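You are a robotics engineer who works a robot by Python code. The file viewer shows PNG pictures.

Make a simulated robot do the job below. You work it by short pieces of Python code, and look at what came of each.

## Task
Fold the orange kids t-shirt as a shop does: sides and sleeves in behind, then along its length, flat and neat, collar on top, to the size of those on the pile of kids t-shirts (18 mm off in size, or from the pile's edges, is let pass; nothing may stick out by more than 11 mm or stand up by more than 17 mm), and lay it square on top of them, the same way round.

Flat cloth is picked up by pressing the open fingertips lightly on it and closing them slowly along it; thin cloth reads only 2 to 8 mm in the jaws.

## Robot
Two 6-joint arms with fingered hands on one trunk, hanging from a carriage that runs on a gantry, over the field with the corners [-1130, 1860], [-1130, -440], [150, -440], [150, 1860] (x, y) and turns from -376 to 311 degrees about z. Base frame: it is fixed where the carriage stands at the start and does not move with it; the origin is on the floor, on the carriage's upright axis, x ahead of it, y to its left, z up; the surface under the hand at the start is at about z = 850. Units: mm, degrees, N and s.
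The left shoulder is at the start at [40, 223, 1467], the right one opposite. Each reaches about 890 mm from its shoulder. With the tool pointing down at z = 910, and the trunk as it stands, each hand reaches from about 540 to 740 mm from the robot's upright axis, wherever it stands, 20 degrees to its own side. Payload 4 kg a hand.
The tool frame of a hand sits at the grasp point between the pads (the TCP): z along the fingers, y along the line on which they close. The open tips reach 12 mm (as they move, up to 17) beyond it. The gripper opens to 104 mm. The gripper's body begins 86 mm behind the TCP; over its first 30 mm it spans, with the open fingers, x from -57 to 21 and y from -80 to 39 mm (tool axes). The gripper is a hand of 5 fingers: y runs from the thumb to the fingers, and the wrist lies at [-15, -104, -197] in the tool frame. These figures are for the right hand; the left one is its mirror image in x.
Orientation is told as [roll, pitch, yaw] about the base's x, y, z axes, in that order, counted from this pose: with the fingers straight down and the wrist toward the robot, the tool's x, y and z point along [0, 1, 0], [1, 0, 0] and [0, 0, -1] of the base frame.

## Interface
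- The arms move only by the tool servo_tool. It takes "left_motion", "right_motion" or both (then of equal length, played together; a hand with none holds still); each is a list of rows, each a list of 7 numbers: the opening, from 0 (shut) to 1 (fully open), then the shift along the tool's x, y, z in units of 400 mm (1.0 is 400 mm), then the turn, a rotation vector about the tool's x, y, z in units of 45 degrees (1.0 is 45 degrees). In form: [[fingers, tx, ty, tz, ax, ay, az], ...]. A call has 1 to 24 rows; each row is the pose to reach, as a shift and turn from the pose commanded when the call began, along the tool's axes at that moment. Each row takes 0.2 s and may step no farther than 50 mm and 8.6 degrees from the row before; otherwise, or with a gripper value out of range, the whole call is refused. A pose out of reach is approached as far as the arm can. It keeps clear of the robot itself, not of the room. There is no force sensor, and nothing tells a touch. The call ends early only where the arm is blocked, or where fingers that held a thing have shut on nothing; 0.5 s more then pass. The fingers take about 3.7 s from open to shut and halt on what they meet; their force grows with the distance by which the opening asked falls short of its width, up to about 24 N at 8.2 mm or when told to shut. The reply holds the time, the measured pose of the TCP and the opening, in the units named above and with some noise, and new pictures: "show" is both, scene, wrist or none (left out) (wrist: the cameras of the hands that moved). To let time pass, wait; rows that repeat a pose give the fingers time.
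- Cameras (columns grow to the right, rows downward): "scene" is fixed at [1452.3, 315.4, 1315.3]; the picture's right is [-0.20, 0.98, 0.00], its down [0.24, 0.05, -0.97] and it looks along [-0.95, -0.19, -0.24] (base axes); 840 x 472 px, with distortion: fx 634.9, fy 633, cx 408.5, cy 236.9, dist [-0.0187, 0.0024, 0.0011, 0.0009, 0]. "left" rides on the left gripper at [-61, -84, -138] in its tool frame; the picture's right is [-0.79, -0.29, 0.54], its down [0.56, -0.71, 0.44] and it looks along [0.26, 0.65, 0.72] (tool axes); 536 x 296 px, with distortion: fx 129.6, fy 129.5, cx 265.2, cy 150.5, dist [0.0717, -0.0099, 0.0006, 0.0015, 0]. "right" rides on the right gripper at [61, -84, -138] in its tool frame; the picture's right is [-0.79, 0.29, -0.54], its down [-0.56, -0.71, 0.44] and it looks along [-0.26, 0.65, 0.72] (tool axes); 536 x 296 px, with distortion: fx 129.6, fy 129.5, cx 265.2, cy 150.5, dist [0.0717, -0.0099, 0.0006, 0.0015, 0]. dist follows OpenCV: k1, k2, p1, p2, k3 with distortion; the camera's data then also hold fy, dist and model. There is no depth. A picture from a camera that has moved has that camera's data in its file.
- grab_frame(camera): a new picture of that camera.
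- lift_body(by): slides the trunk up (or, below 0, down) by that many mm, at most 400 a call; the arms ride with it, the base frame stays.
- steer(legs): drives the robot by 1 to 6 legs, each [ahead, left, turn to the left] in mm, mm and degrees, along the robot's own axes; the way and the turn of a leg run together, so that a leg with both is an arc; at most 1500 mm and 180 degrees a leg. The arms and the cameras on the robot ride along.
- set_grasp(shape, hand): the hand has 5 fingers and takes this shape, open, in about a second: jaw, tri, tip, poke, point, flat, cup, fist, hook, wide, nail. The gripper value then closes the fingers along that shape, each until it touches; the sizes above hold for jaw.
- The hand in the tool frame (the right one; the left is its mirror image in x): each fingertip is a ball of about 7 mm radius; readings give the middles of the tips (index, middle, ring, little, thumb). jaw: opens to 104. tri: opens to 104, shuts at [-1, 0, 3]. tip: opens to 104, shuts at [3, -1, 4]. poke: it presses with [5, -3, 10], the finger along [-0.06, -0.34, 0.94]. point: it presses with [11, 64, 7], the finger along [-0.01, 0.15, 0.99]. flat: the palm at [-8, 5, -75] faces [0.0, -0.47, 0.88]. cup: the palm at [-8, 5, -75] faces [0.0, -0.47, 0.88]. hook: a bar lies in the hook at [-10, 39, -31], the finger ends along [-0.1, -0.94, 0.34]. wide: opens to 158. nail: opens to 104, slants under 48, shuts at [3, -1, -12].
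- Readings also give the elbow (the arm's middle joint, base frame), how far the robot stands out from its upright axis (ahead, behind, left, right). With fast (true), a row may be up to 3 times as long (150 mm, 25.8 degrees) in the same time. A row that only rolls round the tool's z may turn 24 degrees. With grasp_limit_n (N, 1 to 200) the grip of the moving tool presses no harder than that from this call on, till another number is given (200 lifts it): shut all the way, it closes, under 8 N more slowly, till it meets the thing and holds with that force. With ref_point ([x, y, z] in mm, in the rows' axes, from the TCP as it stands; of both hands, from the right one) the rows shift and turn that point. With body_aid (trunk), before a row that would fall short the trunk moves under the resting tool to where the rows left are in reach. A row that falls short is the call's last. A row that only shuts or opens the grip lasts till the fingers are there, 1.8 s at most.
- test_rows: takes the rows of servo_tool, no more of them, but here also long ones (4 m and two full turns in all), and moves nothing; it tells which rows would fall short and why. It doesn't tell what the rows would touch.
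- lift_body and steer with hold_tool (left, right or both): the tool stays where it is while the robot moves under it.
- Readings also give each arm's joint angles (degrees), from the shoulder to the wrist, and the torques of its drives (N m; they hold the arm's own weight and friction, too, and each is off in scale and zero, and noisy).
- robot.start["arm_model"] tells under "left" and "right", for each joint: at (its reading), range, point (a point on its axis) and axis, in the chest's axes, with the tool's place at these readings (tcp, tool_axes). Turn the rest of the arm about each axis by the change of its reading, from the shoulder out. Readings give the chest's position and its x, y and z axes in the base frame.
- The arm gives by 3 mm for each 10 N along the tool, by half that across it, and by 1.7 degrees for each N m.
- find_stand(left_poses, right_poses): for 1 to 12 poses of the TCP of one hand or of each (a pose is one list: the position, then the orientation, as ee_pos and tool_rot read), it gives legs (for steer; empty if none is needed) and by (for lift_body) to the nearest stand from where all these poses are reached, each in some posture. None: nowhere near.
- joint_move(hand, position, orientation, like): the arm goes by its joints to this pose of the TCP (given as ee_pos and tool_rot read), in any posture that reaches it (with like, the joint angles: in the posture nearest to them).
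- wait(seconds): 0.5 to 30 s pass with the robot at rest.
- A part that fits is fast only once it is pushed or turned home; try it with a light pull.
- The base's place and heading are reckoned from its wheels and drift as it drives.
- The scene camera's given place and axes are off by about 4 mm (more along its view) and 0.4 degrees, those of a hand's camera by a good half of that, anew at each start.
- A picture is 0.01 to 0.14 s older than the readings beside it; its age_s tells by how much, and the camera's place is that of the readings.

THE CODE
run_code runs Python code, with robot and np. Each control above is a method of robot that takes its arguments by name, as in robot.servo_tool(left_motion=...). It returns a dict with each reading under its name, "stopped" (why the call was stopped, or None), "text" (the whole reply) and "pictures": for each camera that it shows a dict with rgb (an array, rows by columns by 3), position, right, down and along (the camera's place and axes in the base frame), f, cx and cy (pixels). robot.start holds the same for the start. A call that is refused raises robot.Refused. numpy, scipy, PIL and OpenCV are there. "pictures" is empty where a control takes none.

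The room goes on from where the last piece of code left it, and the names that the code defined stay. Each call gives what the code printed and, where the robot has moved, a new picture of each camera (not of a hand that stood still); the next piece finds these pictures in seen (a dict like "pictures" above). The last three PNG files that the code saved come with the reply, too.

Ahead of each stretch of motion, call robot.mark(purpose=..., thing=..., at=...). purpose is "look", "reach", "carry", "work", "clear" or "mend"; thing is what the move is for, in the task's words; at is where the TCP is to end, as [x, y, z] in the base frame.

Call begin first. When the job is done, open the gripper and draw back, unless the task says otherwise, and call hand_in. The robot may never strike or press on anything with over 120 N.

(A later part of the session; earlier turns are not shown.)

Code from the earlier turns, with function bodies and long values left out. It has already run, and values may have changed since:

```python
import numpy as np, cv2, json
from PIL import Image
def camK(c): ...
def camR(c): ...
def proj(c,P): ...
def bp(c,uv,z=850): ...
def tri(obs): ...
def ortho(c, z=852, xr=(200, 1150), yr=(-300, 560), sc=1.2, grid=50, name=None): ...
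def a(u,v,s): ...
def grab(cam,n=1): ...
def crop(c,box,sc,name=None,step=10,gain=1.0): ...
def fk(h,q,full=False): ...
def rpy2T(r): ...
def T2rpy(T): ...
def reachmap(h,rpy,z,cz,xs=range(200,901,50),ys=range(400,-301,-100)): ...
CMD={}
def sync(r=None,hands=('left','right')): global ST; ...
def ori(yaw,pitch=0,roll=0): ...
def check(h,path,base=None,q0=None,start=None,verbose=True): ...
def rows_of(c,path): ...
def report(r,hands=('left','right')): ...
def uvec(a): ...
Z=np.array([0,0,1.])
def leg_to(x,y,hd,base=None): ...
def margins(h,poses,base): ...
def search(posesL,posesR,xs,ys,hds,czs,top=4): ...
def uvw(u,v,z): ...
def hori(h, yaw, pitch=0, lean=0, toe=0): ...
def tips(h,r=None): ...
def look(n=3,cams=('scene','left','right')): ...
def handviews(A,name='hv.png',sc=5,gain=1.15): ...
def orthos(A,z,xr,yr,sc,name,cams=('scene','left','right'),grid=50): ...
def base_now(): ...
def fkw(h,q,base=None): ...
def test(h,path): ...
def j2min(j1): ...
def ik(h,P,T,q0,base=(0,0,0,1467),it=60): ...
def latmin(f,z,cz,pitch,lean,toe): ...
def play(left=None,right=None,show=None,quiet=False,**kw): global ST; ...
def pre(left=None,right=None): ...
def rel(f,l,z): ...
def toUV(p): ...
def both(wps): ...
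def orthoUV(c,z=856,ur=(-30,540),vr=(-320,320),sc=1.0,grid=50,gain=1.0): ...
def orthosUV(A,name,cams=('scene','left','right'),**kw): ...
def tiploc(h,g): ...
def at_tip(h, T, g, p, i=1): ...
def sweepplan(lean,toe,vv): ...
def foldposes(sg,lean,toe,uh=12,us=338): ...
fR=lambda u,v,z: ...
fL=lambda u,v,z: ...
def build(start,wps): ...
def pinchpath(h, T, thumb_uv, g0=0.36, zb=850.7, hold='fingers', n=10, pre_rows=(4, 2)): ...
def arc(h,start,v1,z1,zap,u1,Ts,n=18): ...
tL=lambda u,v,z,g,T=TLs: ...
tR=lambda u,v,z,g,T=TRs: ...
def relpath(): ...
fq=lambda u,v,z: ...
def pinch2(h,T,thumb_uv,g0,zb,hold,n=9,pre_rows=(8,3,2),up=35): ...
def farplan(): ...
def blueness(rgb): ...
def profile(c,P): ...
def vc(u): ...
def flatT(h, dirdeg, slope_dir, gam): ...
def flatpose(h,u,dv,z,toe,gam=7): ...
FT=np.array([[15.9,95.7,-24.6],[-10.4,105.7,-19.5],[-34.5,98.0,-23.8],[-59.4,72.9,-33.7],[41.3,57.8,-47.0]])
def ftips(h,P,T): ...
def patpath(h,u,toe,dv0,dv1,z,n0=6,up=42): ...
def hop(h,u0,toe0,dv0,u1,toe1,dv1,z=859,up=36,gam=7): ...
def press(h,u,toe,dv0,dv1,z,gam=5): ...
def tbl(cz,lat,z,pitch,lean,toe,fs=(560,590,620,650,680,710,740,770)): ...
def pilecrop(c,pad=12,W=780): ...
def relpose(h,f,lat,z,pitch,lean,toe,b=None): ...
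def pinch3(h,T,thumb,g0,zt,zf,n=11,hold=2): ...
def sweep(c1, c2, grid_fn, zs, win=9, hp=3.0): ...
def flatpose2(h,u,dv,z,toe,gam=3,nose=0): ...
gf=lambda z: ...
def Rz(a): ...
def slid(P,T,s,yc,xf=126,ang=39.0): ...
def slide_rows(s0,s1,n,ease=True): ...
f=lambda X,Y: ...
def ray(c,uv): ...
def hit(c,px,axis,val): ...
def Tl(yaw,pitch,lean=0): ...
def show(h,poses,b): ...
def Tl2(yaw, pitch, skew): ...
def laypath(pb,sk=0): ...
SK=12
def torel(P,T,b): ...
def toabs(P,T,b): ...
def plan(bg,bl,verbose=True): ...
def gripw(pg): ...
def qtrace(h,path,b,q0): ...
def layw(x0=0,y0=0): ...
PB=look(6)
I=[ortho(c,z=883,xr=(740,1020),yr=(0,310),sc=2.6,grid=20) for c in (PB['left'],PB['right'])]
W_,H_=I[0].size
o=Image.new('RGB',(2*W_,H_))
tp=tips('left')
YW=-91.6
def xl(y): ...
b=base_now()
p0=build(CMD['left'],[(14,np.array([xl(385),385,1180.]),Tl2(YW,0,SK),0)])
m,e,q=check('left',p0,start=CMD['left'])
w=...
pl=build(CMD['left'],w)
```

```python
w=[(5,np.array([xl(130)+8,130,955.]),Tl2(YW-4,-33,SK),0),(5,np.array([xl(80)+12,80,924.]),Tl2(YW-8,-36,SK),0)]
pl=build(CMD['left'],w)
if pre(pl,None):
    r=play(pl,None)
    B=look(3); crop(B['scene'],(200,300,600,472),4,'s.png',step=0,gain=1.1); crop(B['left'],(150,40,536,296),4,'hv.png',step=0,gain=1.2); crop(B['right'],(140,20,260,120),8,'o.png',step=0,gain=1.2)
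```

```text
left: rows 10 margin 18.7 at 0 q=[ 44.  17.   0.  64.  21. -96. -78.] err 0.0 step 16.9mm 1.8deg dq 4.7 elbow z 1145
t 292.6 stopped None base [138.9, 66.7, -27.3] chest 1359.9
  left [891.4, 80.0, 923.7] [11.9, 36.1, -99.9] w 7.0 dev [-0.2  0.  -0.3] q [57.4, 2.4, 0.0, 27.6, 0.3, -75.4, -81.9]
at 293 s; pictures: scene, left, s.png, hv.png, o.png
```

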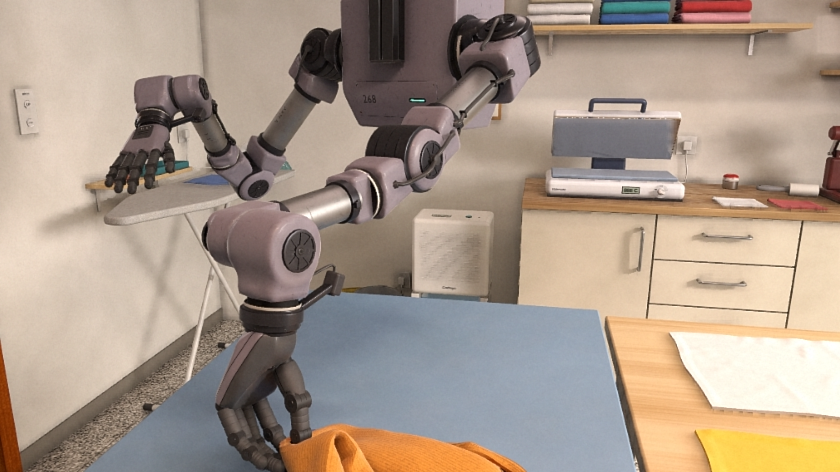

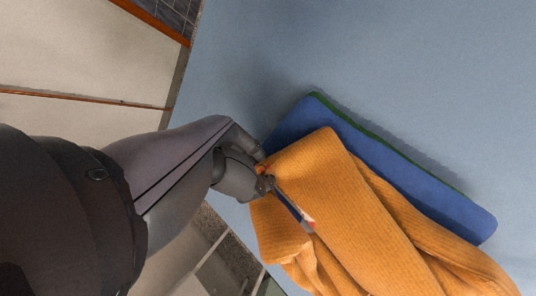

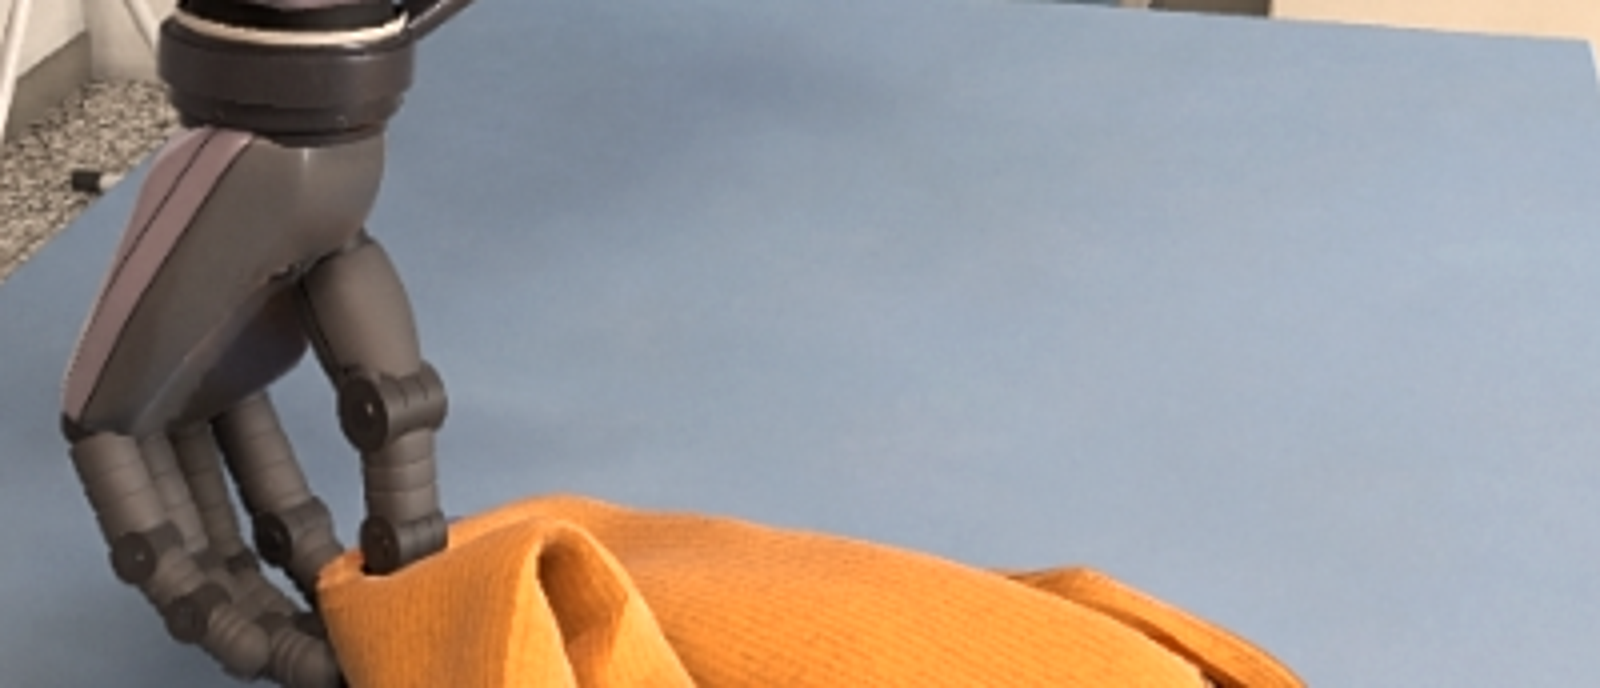

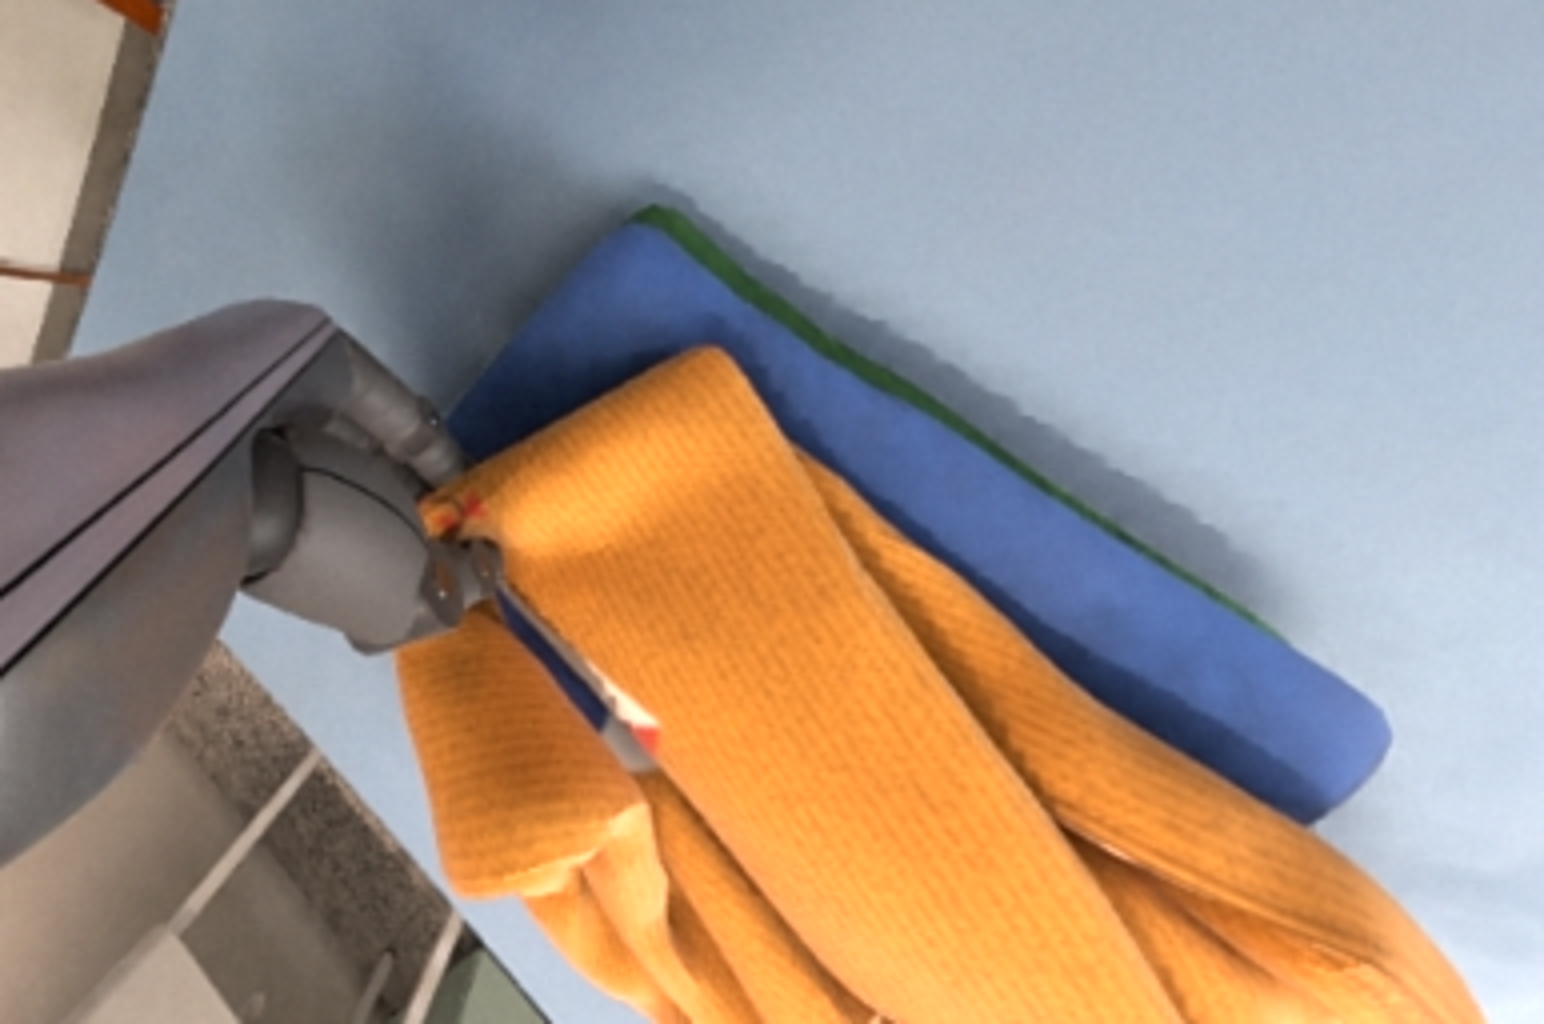

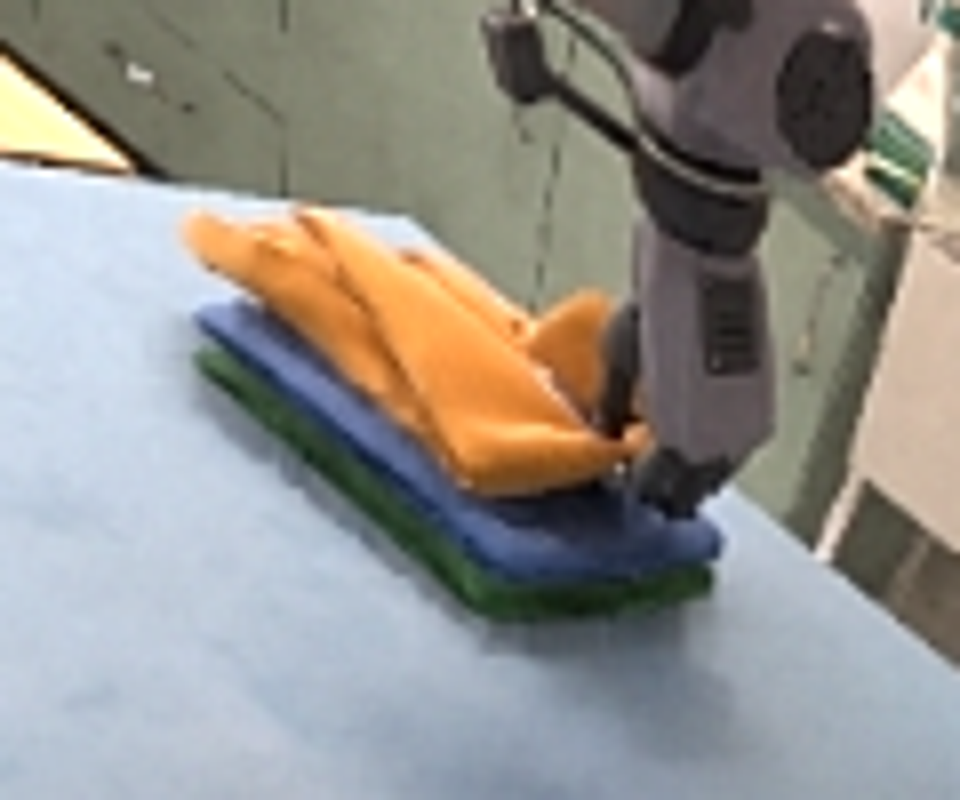

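```python
B=look(5)
I=[ortho(B['left'],z=z,xr=(740,1020),yr=(0,340),sc=2.3,grid=20) for z in (892,925)]
W_,H_=I[0].size; o=Image.new('RGB',(2*W_,H_))
for i,im in enumerate(I): o.paste(im,(i*W_,0))
o.save('o.png'); print(np.round(B['left']['position']),tips('left').round(0))
L_,R_,S_=B['left'],B['right'],B['scene']
print('near fold corner',tri([(L_,(150+705/4,40+348/4)),(R_,(140+468/8,20+482/8))]))
print('far fold corner',tri([(L_,(150+640/4,40+810/4)),(R_,(140+595/8,20+295/8)),(S_,(200+545/4,300+522/4))]))
```

```text
[ 805.   90. 1071.] [[885.  75. 914.]
 [900.  71. 918.]
 [916.  69. 923.]
 [929.  56. 937.]
 [891.  84. 925.]]
near fold corner (array([801.73919534,  94.46658402, 904.32453685]), [1.4397842435547958, 1.4397842435545338])
far fold corner (array([899.03046856, 132.89339524, 973.31613617]), [18.71880249061465, 16.959094179706653, 6.896109165007907])
at 293 s; pictures: o.png
```

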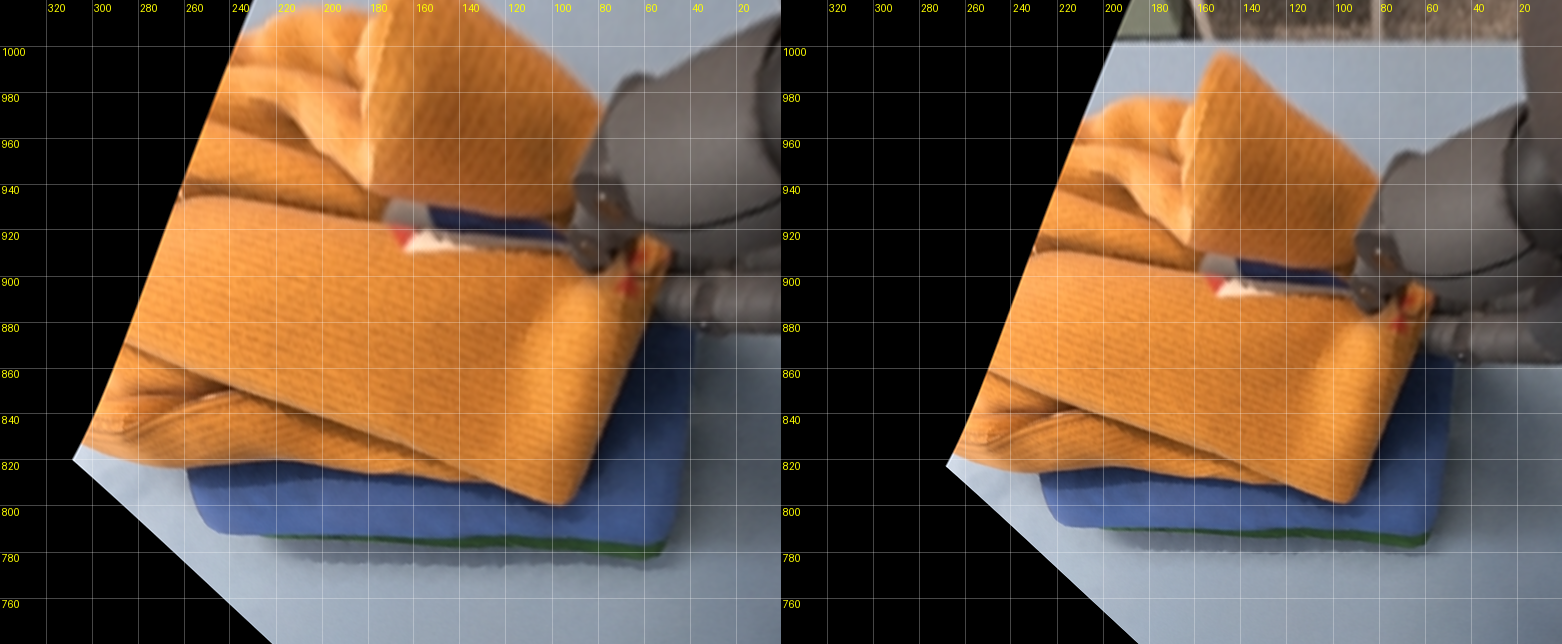

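```python
robot.mark(purpose="clear",thing="folded orange kids t-shirt",at=[840.,90.,1060.])
w=[(3,np.array([880,71,922.]),Tl2(-90,-35,SK),0),(6,np.array([880,68,925.]),Tl2(-90,-32,SK),0.36),(4,np.array([880,35,945.]),Tl2(-90,-22,SK),0.45),(4,np.array([872,40,1005.]),Tl2(-90,-20,SK),0.45),(4,np.array([865,120,1040.]),Tl2(-90,-30,SK),0.45)]
pl=build(CMD['left'],w)
if pre(pl,None):
    r=play(pl,None)
    C1=look(5); crop(C1['scene'],(200,330,600,472),4,'s.png',step=0,gain=1.1); crop(C1['left'],(150,40,536,296),4,'hv.png',step=0,gain=1.2); crop(C1['right'],(140,30,260,120),9,'o.png',step=0,gain=1.2)
```

```text
left: rows 21 margin 10.7 at 20 q=[  48.    8.    0.   68.    9. -104.  -72.] err 0.0 step 27.6mm 3.2deg dq 4.4 elbow z 1156
t 297.5 stopped None base [138.9, 66.7, -27.4] chest 1359.9
  left [864.2, 120.1, 1039.2] [11.8, 29.8, -90.2] w 46.2 dev [-0.8  0.1 -0.8] q [48.2, 8.2, 0.0, 67.8, 9.4, -104.4, -72.0]
at 297 s; pictures: scene, left, s.png, hv.png, o.png
```

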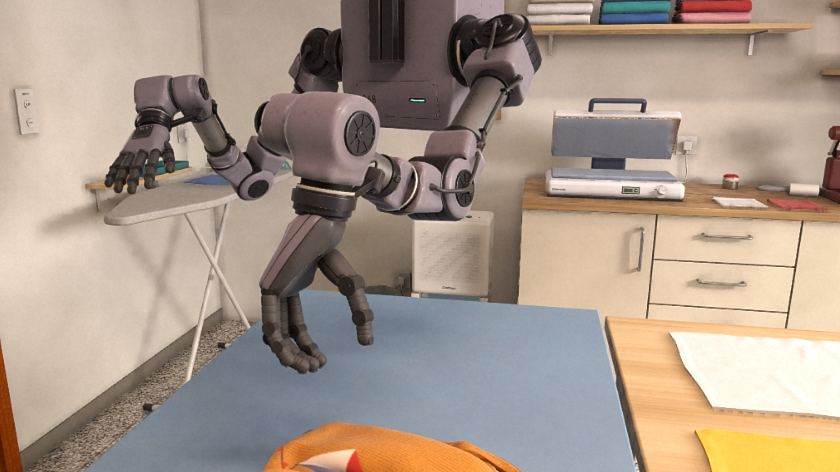

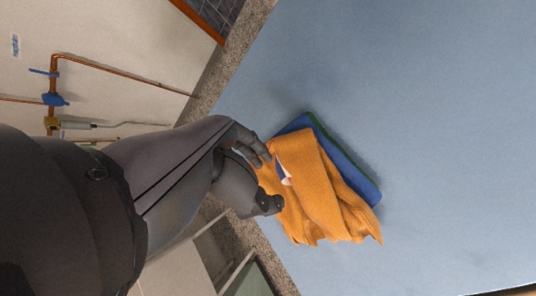

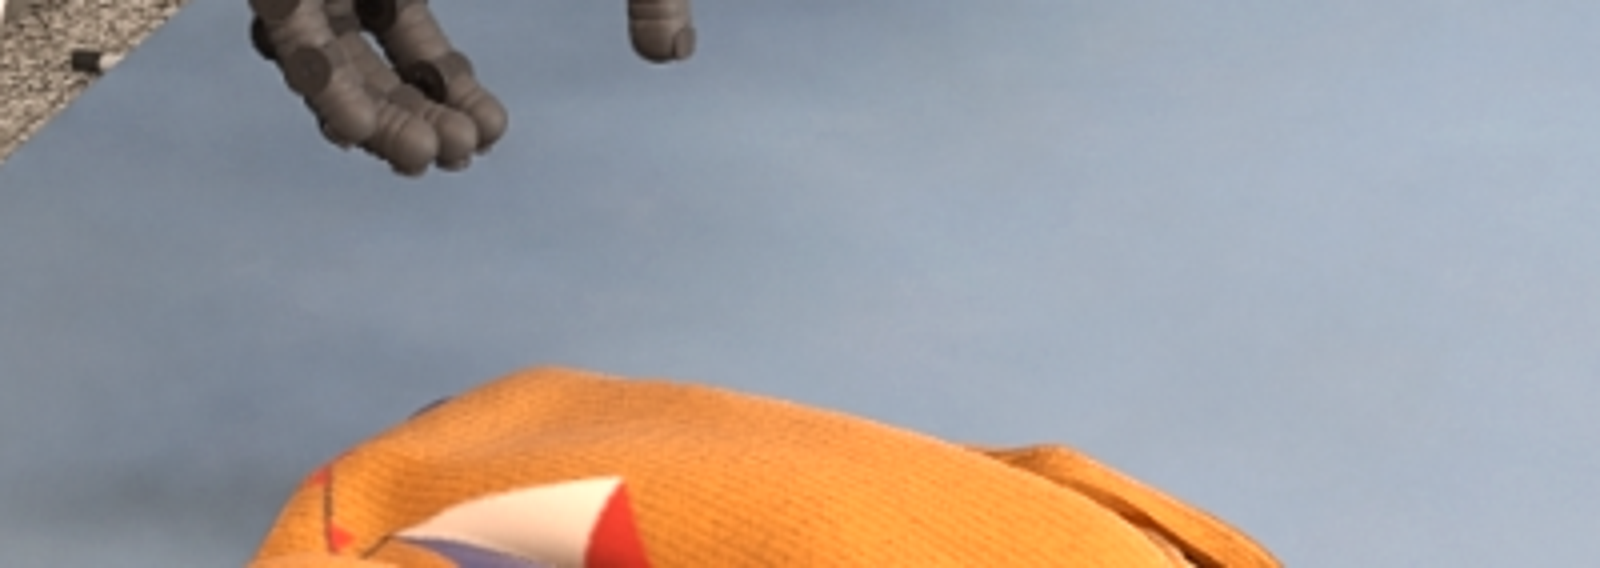

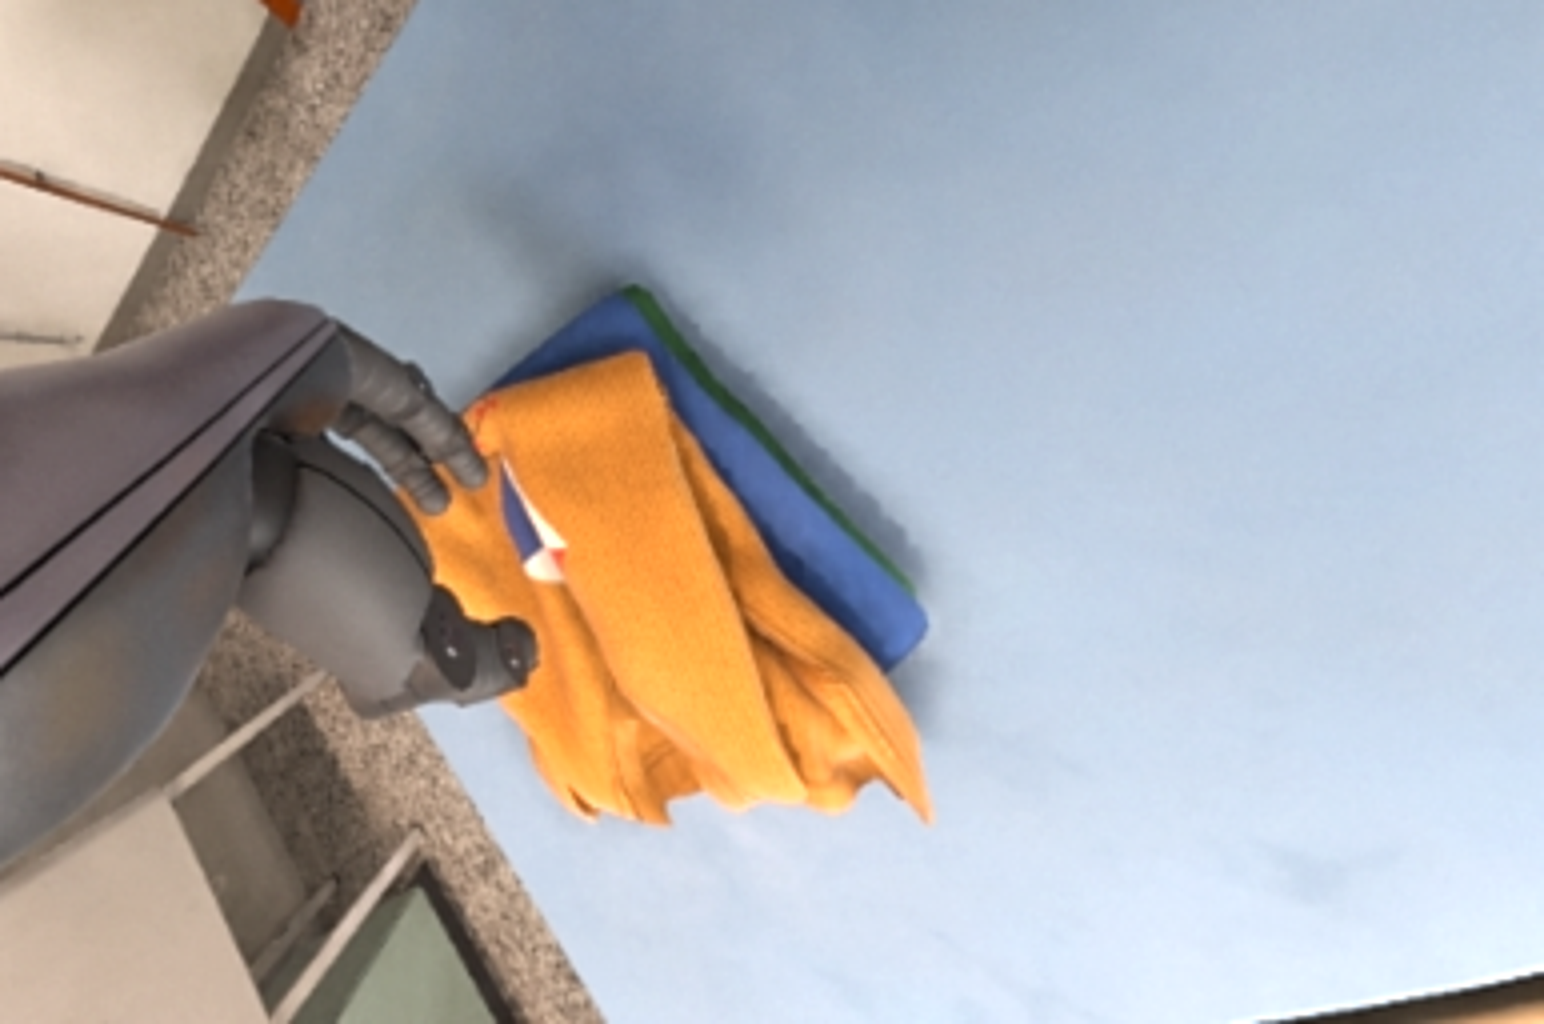

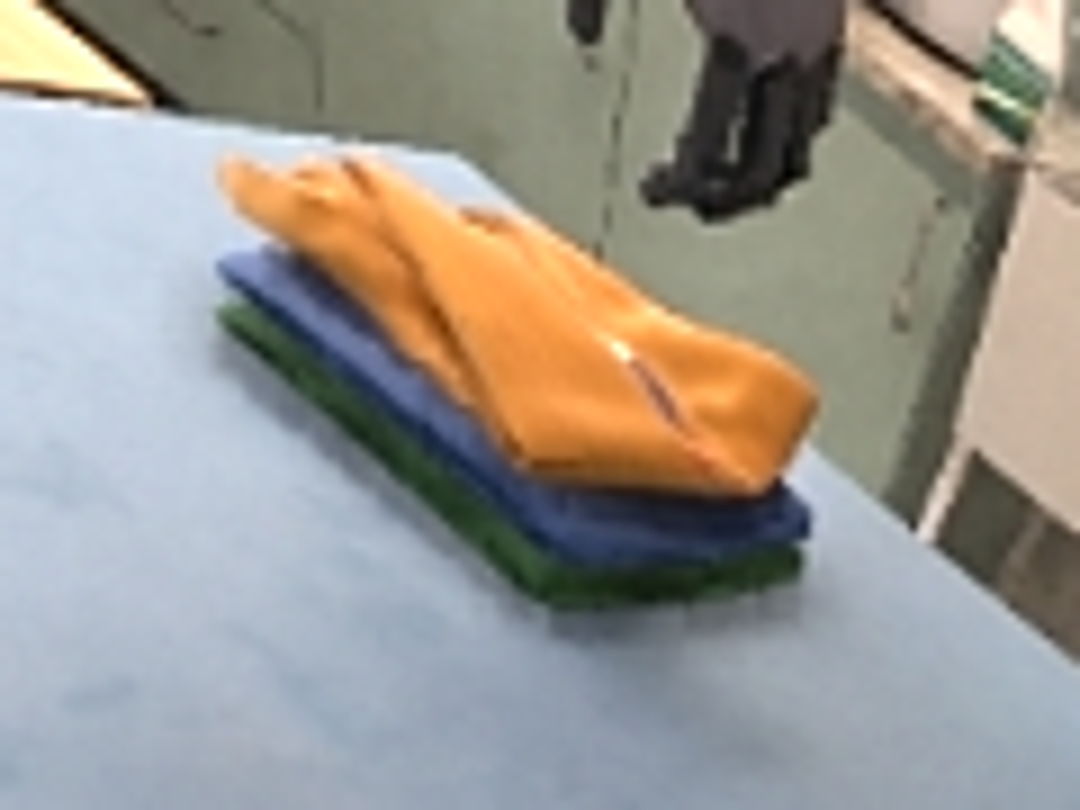

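```python
robot.mark(purpose="mend",thing="folded orange kids t-shirt, spread the pleat on the pile",at=[800.,230.,930.])
r=robot.steer(legs=[leg_to(148,160,0)]); sync(r)
r=robot.lift_body(by=-60); sync(r)
r=robot.set_grasp(shape='jaw',hand='right'); sync(r); report(r); b=base_now(); print(b)
W={'left':[(10,np.array([850,265,1040.]),hori('left',0,5,15,20),0.45)],'right':[(10,np.array([850,60,1040.]),hori('right',0,5,15,20),0.45)]}
pl=build(CMD['left'],W['left']); pr=build(CMD['right'],W['right']); print(pre(pl,pr))
```

```text
t 301.3 stopped None base [147.6, 159.3, 0.8] chest 1299.8
  left [762.6, 537.1, 979.2] [11.9, 29.8, -62.6] w 46.2 dev [0. 0. 0.] q [48.2, 8.2, 0.0, 67.8, 9.4, -104.4, -72.0]
  right [596.6, -77.8, 1040.3] [8.0, -8.0, 40.5] w 98.4 dev [0. 0. 0.] q [11.4, 33.5, 0.0, 132.8, 61.5, -90.2, -1.1]
(144.3, 158.4, 0.5041898451633419, 1299.8)
left: rows 10 margin 10.9 at 0 q=[  49.    8.    0.   68.   12. -104.  -65.] err 0.0 step 36.5mm 6.4deg dq 6.9 elbow z 1099
right: rows 10 margin 12.3 at 2 q=[  24.   11.    0.  120.   42. -103.   -7.] err 0.0 step 36.1mm 2.1deg dq 8.0 elbow z 1001
True
at 301 s; pictures: scene, right, left
```

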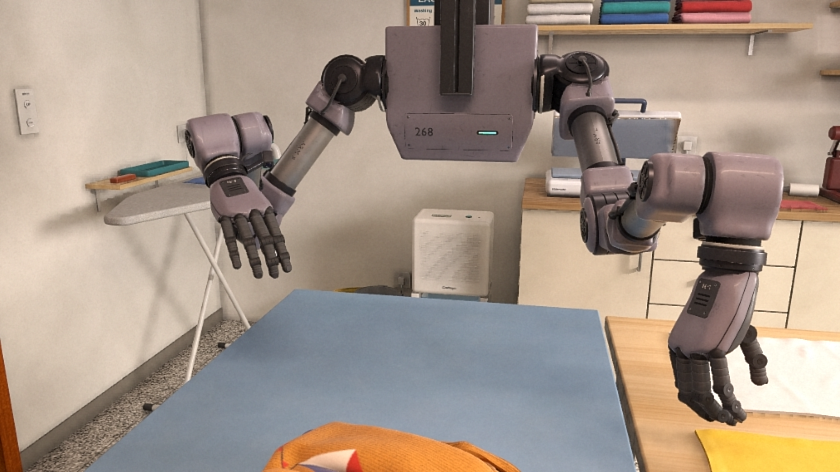

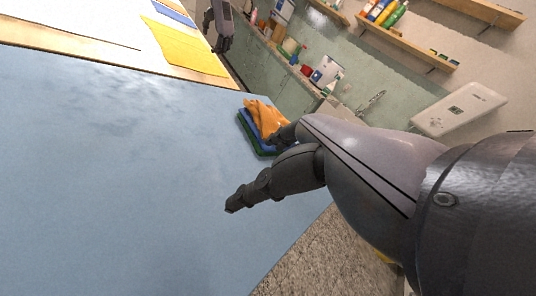

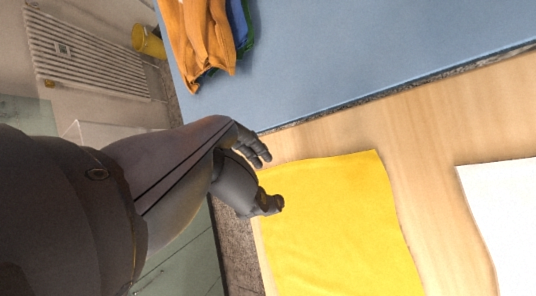

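```python
C2=look(4)
W={'left':[(5,np.array([850,420,1010.]),hori('left',0,-8,8,48),0.45),(6,np.array([860,300,1020.]),hori('left',0,3,15,20),0.45)],'right':[(11,np.array([860,30,1020.]),hori('right',0,3,15,20),0.45)]}
pl=build(CMD['left'],W['left']); pr=build(CMD['right'],W['right'])
if pre(pl,pr):
    r=play(pl[:5],pr[:5],quiet=True); C3=look(4,('left','right'))
    r=play(pl[5:],pr[5:]); C4=look(6)
    a_=crop(C2['left'],(140,0,280,110),6,step=0,gain=1.2); b_=crop(C3['left'],(200,30,410,195),4,step=0,gain=1.2)
    o=Image.new('RGB',(a_.width+b_.width,a_.height)); o.paste(a_,(0,0)); o.paste(b_,(a_.width,0)); o.save('s.png')
    a_=crop(C4['left'],(260,100,500,296),3,step=0,gain=1.2); b_=crop(C4['right'],(30,100,270,296),3,step=0,gain=1.2)
    o=Image.new('RGB',(a_.width*2,b_.height)); o.paste(a_,(0,0)); o.paste(b_,(a_.width,0)); o.save('hv.png')
    orthos(C4,915,(750,1010),(10,320),2.6,'o.png',cams=('left','right'),grid=20)
```

```text
left: rows 11 margin 0.0 at 5 q=[ 87.   4.   0.   2.  30. -70. -52.] err 1494.2 step 35.4mm 7.1deg dq 146.2 elbow z 1115
right: rows 11 margin 13.3 at 3 q=[  27.    9.    0.  114.   39. -102.   -9.] err 0.0 step 32.4mm 2.0deg dq 7.7 elbow z 1003
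left hand would fall short row 5 (row 5: the arm is stretched; short by 8.0 mm and 2.0 degrees; another posture of the arm reaches the last pose; with body_aid the robot looks for a place from which the rows are in reach)
at 301 s; pictures: scene
```

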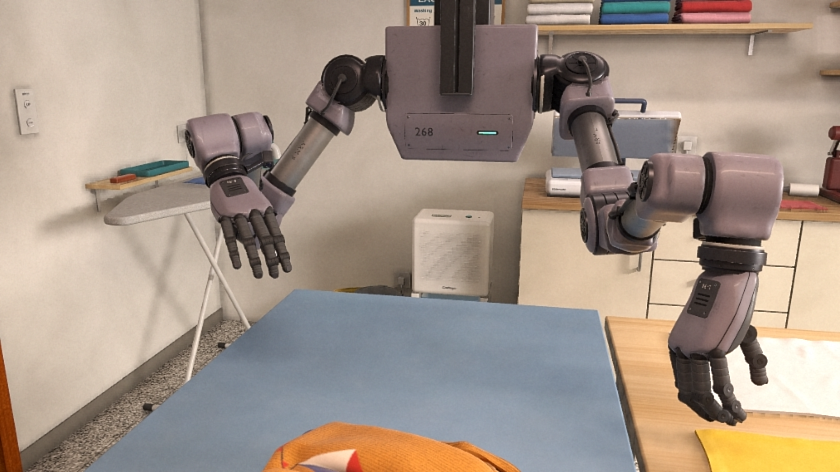

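```python
W={'left':[(11,np.array([860,300,1020.]),hori('left',0,3,15,20),0.45)],'right':[(11,np.array([860,30,1020.]),hori('right',0,3,15,20),0.45)]}
pl=build(CMD['left'],W['left']); pr=build(CMD['right'],W['right'])
if pre(pl,pr):
    r=play(pl[:5],pr[:5],quiet=True); C3=look(4,('left','right'))
    r=play(pl[5:],pr[5:]); C4=look(6)
    a_=crop(C2['left'],(140,0,280,110),6,step=0,gain=1.2); b_=crop(C3['left'],(200,0,410,165),4,step=0,gain=1.2)
    o=Image.new('RGB',(a_.width+b_.width,a_.height)); o.paste(a_,(0,0)); o.paste(b_,(a_.width,0)); o.save('s.png')
    a_=crop(C4['left'],(260,100,500,296),3,step=0,gain=1.2); b_=crop(C4['right'],(30,100,270,296),3,step=0,gain=1.2)
    o=Image.new('RGB',(a_.width*2,b_.height)); o.paste(a_,(0,0)); o.paste(b_,(a_.width,0)); o.save('hv.png')
    orthos(C4,915,(750,1010),(10,320),2.6,'o.png',cams=('left','right'),grid=20)
```

```text
left: rows 11 margin 11.2 at 0 q=[  49.    8.    0.   67.   12. -104.  -66.] err 0.0 step 29.4mm 5.8deg dq 6.0 elbow z 1100
right: rows 11 margin 13.3 at 3 q=[  27.    9.    0.  114.   39. -102.   -9.] err 0.0 step 32.4mm 2.0deg dq 7.7 elbow z 1003
t 305.4 stopped None base [147.6, 159.4, 0.8] chest 1299.8
  left [860.2, 299.9, 1020.7] [-15.1, -3.0, -20.1] w 46.2 dev [ 0.2 -0.1  0.7] q [52.3, -4.8, 0.0, 63.9, 20.5, -80.8, -9.7]
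  right [860.6, 29.6, 1020.1] [14.8, -2.8, 20.1] w 44.8 dev [ 0.6 -0.4  0.1] q [51.7, -5.2, 0.0, 65.1, 19.2, -81.0, -8.7]
at 305 s; pictures: scene, right, left, s.png, hv.png, o.png
```

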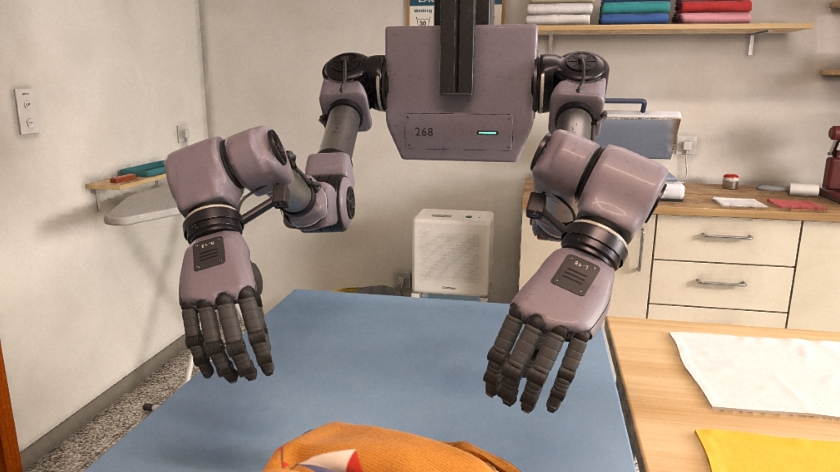

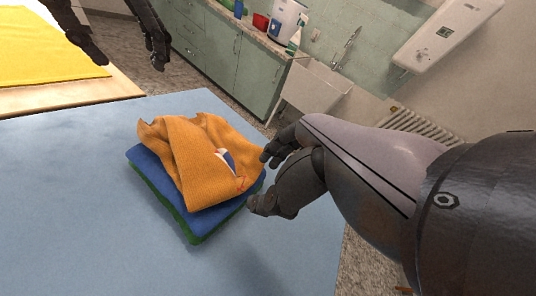

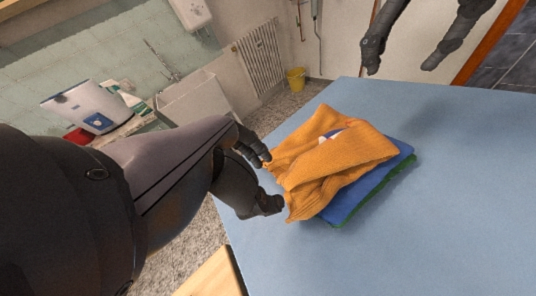

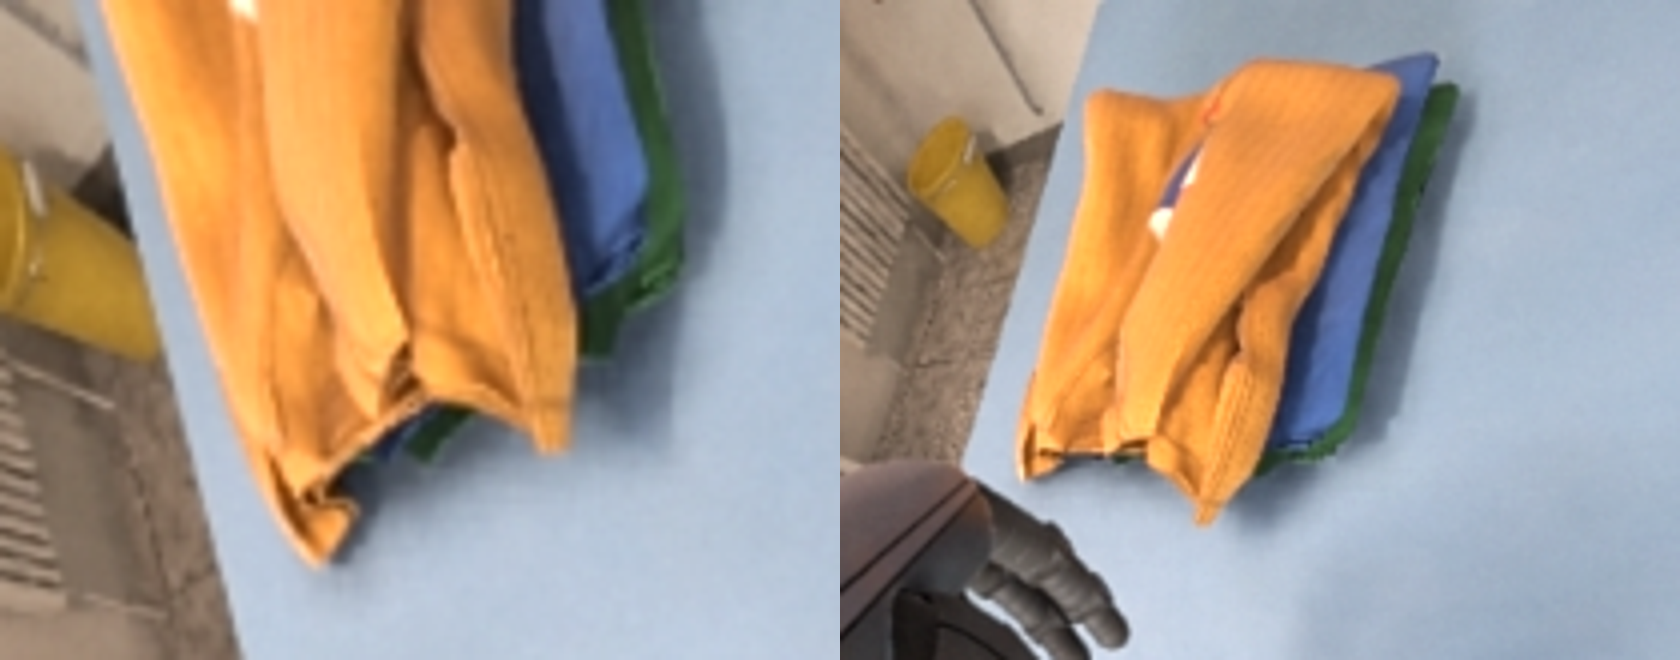

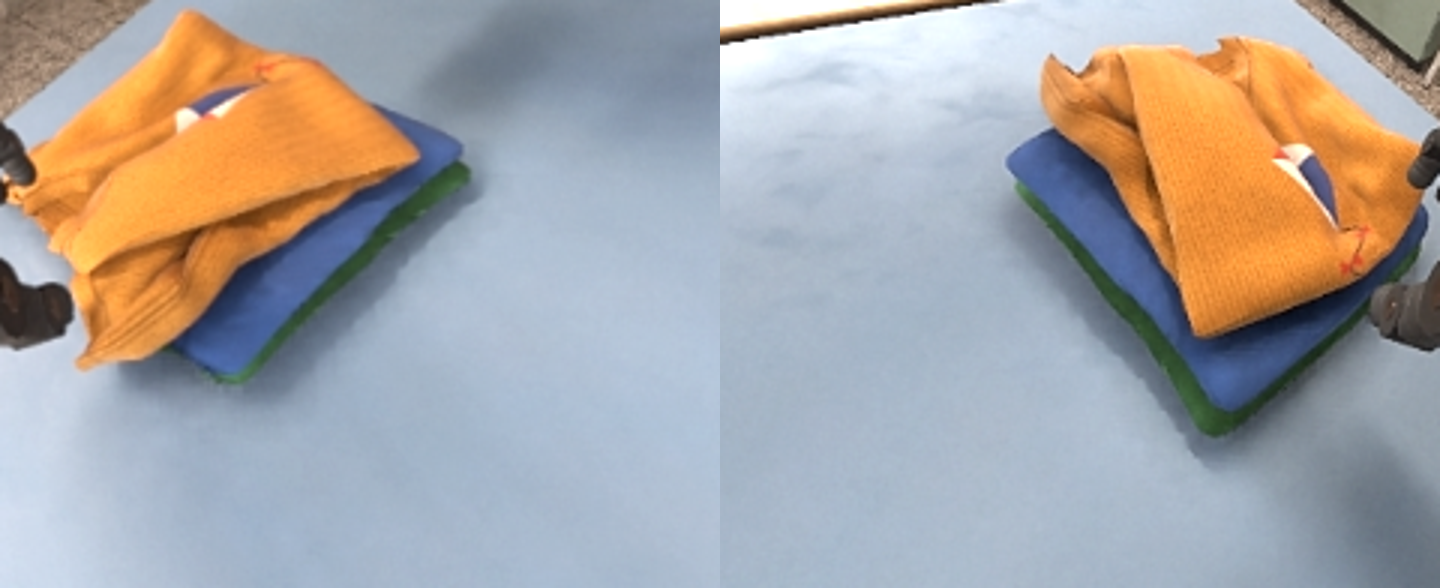

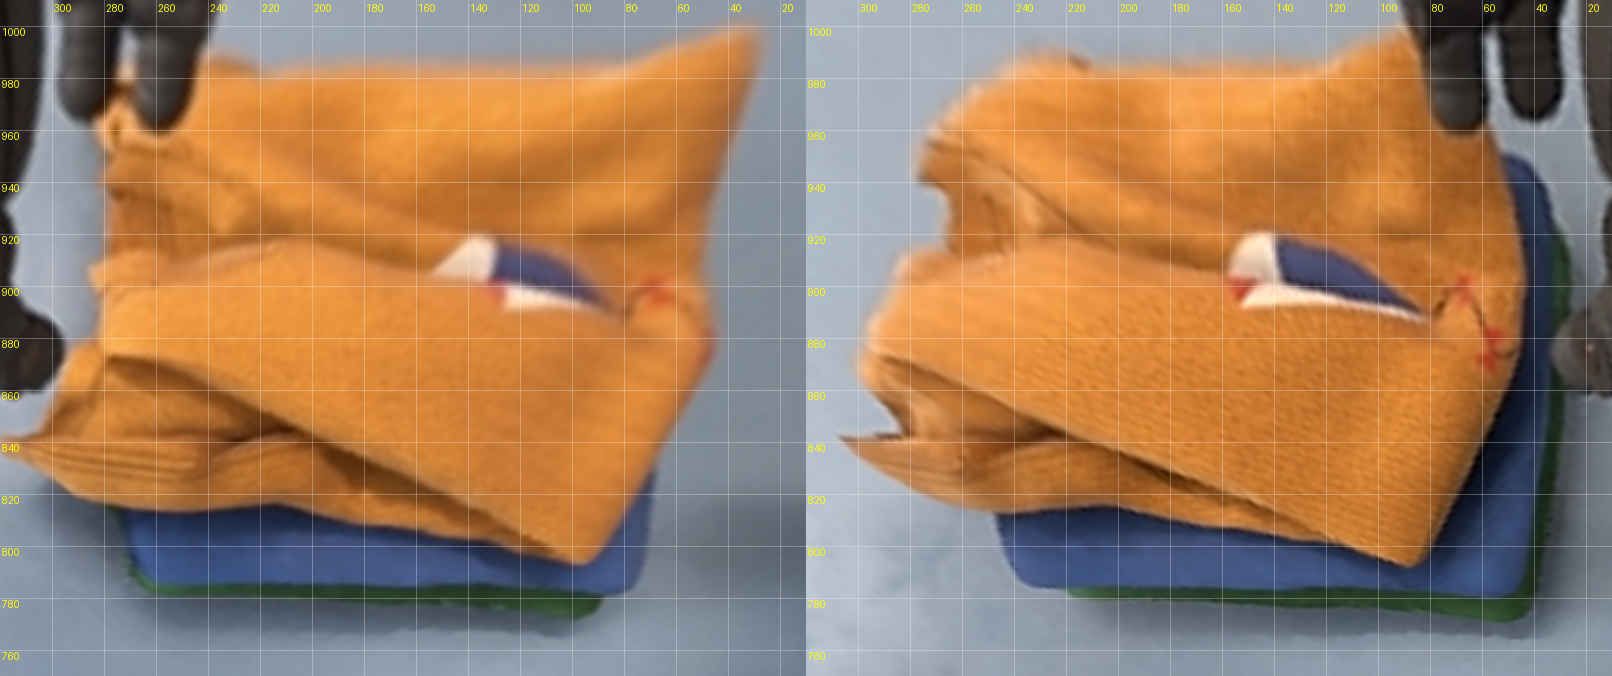

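```python
XX,YY=np.meshgrid(np.arange(1000,760,-1.),np.arange(320,10,-1.),indexing='ij')
gfw=lambda z: np.stack([XX,YY,np.full_like(XX,z)],-1)
def hmap(A,zs=np.arange(880,975,1.),win=7,hp=5,thr=0.5,xs=range(980,770,-20),ys=range(300,30,-20),z0=892):
    Hm,Sc=sweep(A['left'],A['right'],gfw,zs,win=win,hp=hp)
    print('y   ',*[f'{v:4d}' for v in ys])
    for x in xs: print(x,' ',*[(f'{Hm[1000-x,320-y]-z0:4.0f}' if Sc[1000-x,320-y]>thr else '   .') for y in ys])
    return Hm,Sc
_=hmap(C4)
L_,R_=C4['left'],C4['right']
fl=lambda X,Y:(260+X/3-.5,100+Y/3-.5); fr=lambda X,Y:(30+(X-720)/3-.5,100+Y/3-.5); f3=lambda X,Y:(200+(X-840)/4-.5,Y/4-.5)
print('near shoulder',tri([(L_,fl(82,272)),(R_,fr(1122,50)),(C3['left'],f3(1150,438))]))
print('near fold corner',tri([(L_,fl(420,157)),(R_,fr(1203,338))]))
print('hem near corner',tri([(L_,fl(78,368)),(R_,fr(1052,53)),(C3['left'],f3(1205,525))]))
print('far fold corner',tri([(L_,fl(188,10)),(C3['left'],f3(1098,92))]))
print('logo',tri([(L_,fl(266,69)),(R_,fr(1362,235))]))
for X,Y in ((200,222),(300,190)):
    for z in (925,935,945): print(X,z,bp(L_,fl(X,Y),z).round(0),end=' ')
    print()
for X,Y in ((1140,130),(1160,210)):
    for z in (925,935,945): print(X,z,bp(R_,fr(X,Y),z).round(0),end=' ')
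    print()
```

```text
y     300  280  260  240  220  200  180  160  140  120  100   80   60   40
980     67    .    .    .   68   63   64   63   62   63   70    .    .   20
960     67    .    .   -8   80   79   81   82   80   80   82    .    .    .
940     67    .   13   25   28   28   25    .   29   35    .    .    .    .
920     64    2    0   24   25   32   29   30   31   30   26   24    .    .
900     60    .    .   32   32   34   29   28   30   33   28   22    .    .
880      .   35   39    .    .    .    .    .   42   34   27   22    .   18
860     72    .   39   39   39    .    .    .    .    .    .    .   15    .
840      .    .    .   31   37   36   33   33    .    .    .    .    .  -12
820      .    .  -11   11   11   15   31   29   27   25    .   17   17  -12
800      .    .    .  -12    5   15   13   13   12    8   16   16    .  -12
780      .    .    .  -12   -2   22   12   13  -12    9   15    0    .    .
near shoulder (array([872.40424177, 283.19256156, 923.09588258]), [2.0043387280131877, 1.300344311809028, 2.275811701418673])
near fold corner (array([794.28739508,  86.39881991, 905.33750824]), [0.2763953666635815, 0.27639536666323344])
hem near corner (array([842.55627698, 322.1413918 , 899.19226054]), [1.3883242625004328, 4.563120006954285, 4.93192160573033])
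far fold corner (array([962.01446419,  66.82200665, 947.90179042]), [3.1926721234021773, 3.192672123402222])
logo (array([897.02743185,  66.37727647, 913.50562779]), [0.12165093850832347, 0.1216509385083406])
200 925 [845. 208. 925.] 200 935 [842. 212. 935.] 200 945 [838. 216. 945.] 
300 925 [820. 156. 925.] 300 935 [818. 162. 935.] 300 945 [815. 169. 945.] 
1140 925 [842. 213. 925.] 1140 935 [839. 205. 935.] 1140 945 [836. 197. 945.] 
1160 925 [818. 156. 925.] 1160 935 [816. 151. 935.] 1160 945 [814. 145. 945.]
at 305 s; pictures: none, as the robot has not moved
```

```python
def flatM(h,M,dirdeg,nose,roll=0):
    # middle fingertip's underside at M; fingers point along dirdeg, nose down by nose; roll>0 lifts the little-finger side
    sg=1 if h=='left' else -1
    sl=np.array([np.tan(np.radians(nose)),-sg*np.tan(np.radians(roll))])
    T=flatT(h,dirdeg,dirdeg+np.degrees(np.arctan2(sl[1],sl[0])),np.degrees(np.arctan(np.linalg.norm(sl))))
    f=FT[1].copy(); f[0]*=-sg
    return np.array(M,float)+Z*7-T@f,T
r=robot.lift_body(by=-55); sync(r)
PL=lambda z: flatM('left',[950,135,z],-45,26,-2); PR=lambda z: flatM('right',[845,130,z],40,9,-2)
for h,f in (('left',PL),('right',PR)): print(h,(ftips(h,*f(905))-Z*7).round(0).tolist())
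W={'left':[(7,)+PL(955)+(1.0,),(3,)+PL(922)+(1.0,),(3,)+PL(906)+(1.0,)],'right':[(7,)+PR(955)+(1.0,),(3,)+PR(922)+(1.0,),(3,)+PR(906)+(1.0,)]}
CMD['left'][2]=1.0; CMD['right'][2]=1.0
pl=build(CMD['left'],W['left']); pr=build(CMD['right'],W['right'])
PV=np.array([885,50,0.])
def rotabout(P,T,a,pv=PV): R=Rz(a); return pv+R@(P-pv),R@T
check('right',[rotabout(*PR(906),a)+(1,) for a in (0,10,20,24)])
if pre(pl,pr):
    r=robot.set_grasp(shape='flat',hand='left'); r=robot.set_grasp(shape='flat',hand='right'); ST=r
    r=play(pl,pr)
    for h in ('left','right'): print(h,(tips(h)-Z*7).round(0).tolist())
    B=look(3); crop(B['scene'],(180,300,600,472),4,'s.png',step=0,gain=1.1)
```

```text
left [[924.0, 123.0, 910.0], [950.0, 135.0, 905.0], [961.0, 158.0, 908.0], [961.0, 194.0, 917.0], [879.0, 133.0, 932.0]]
right [[820.0, 143.0, 907.0], [845.0, 130.0, 905.0], [854.0, 106.0, 906.0], [849.0, 69.0, 906.0], [770.0, 135.0, 917.0]]
right: rows 4 margin 1.7 at 0 q=[ 23. -11.   0.  92.  24. -70. -37.] err 0.0 step 21.5mm 10.0deg dq 13.2 elbow z 946
left: rows 13 margin 8.1 at 6 q=[ 59. -15.   0.  45.  15. -73. -34.] err 0.0 step 19.6mm 3.8deg dq 3.8 elbow z 1064
right: rows 13 margin 1.6 at 7 q=[ 25. -12.   0.  96.  22. -75. -34.] err 0.0 step 22.3mm 3.7deg dq 6.4 elbow z 946
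t 311.5 stopped None base [147.6, 159.4, 0.8] chest 1245.5
  left [867.5, 200.4, 889.5] [-1.6, -2.3, -44.0] w 0.0 dev [ 0.4  0.2 -0.5] q [58.5, -14.3, 0.0, 38.2, 16.2, -65.5, -36.4]
  right [765.1, 80.5, 860.7] [2.3, -19.3, 38.9] w 0.0 dev [-0.2  0.8  0.3] q [22.5, -11.2, 0.0, 91.6, 24.2, -69.7, -37.0]
left [[926.0, 123.0, 912.0], [950.0, 135.0, 905.0], [962.0, 159.0, 909.0], [960.0, 193.0, 917.0], [880.0, 136.0, 933.0]]
right [[821.0, 143.0, 909.0], [846.0, 131.0, 908.0], [854.0, 105.0, 908.0], [851.0, 71.0, 912.0], [770.0, 134.0, 918.0]]
at 312 s; pictures: scene, right, left, s.png
```

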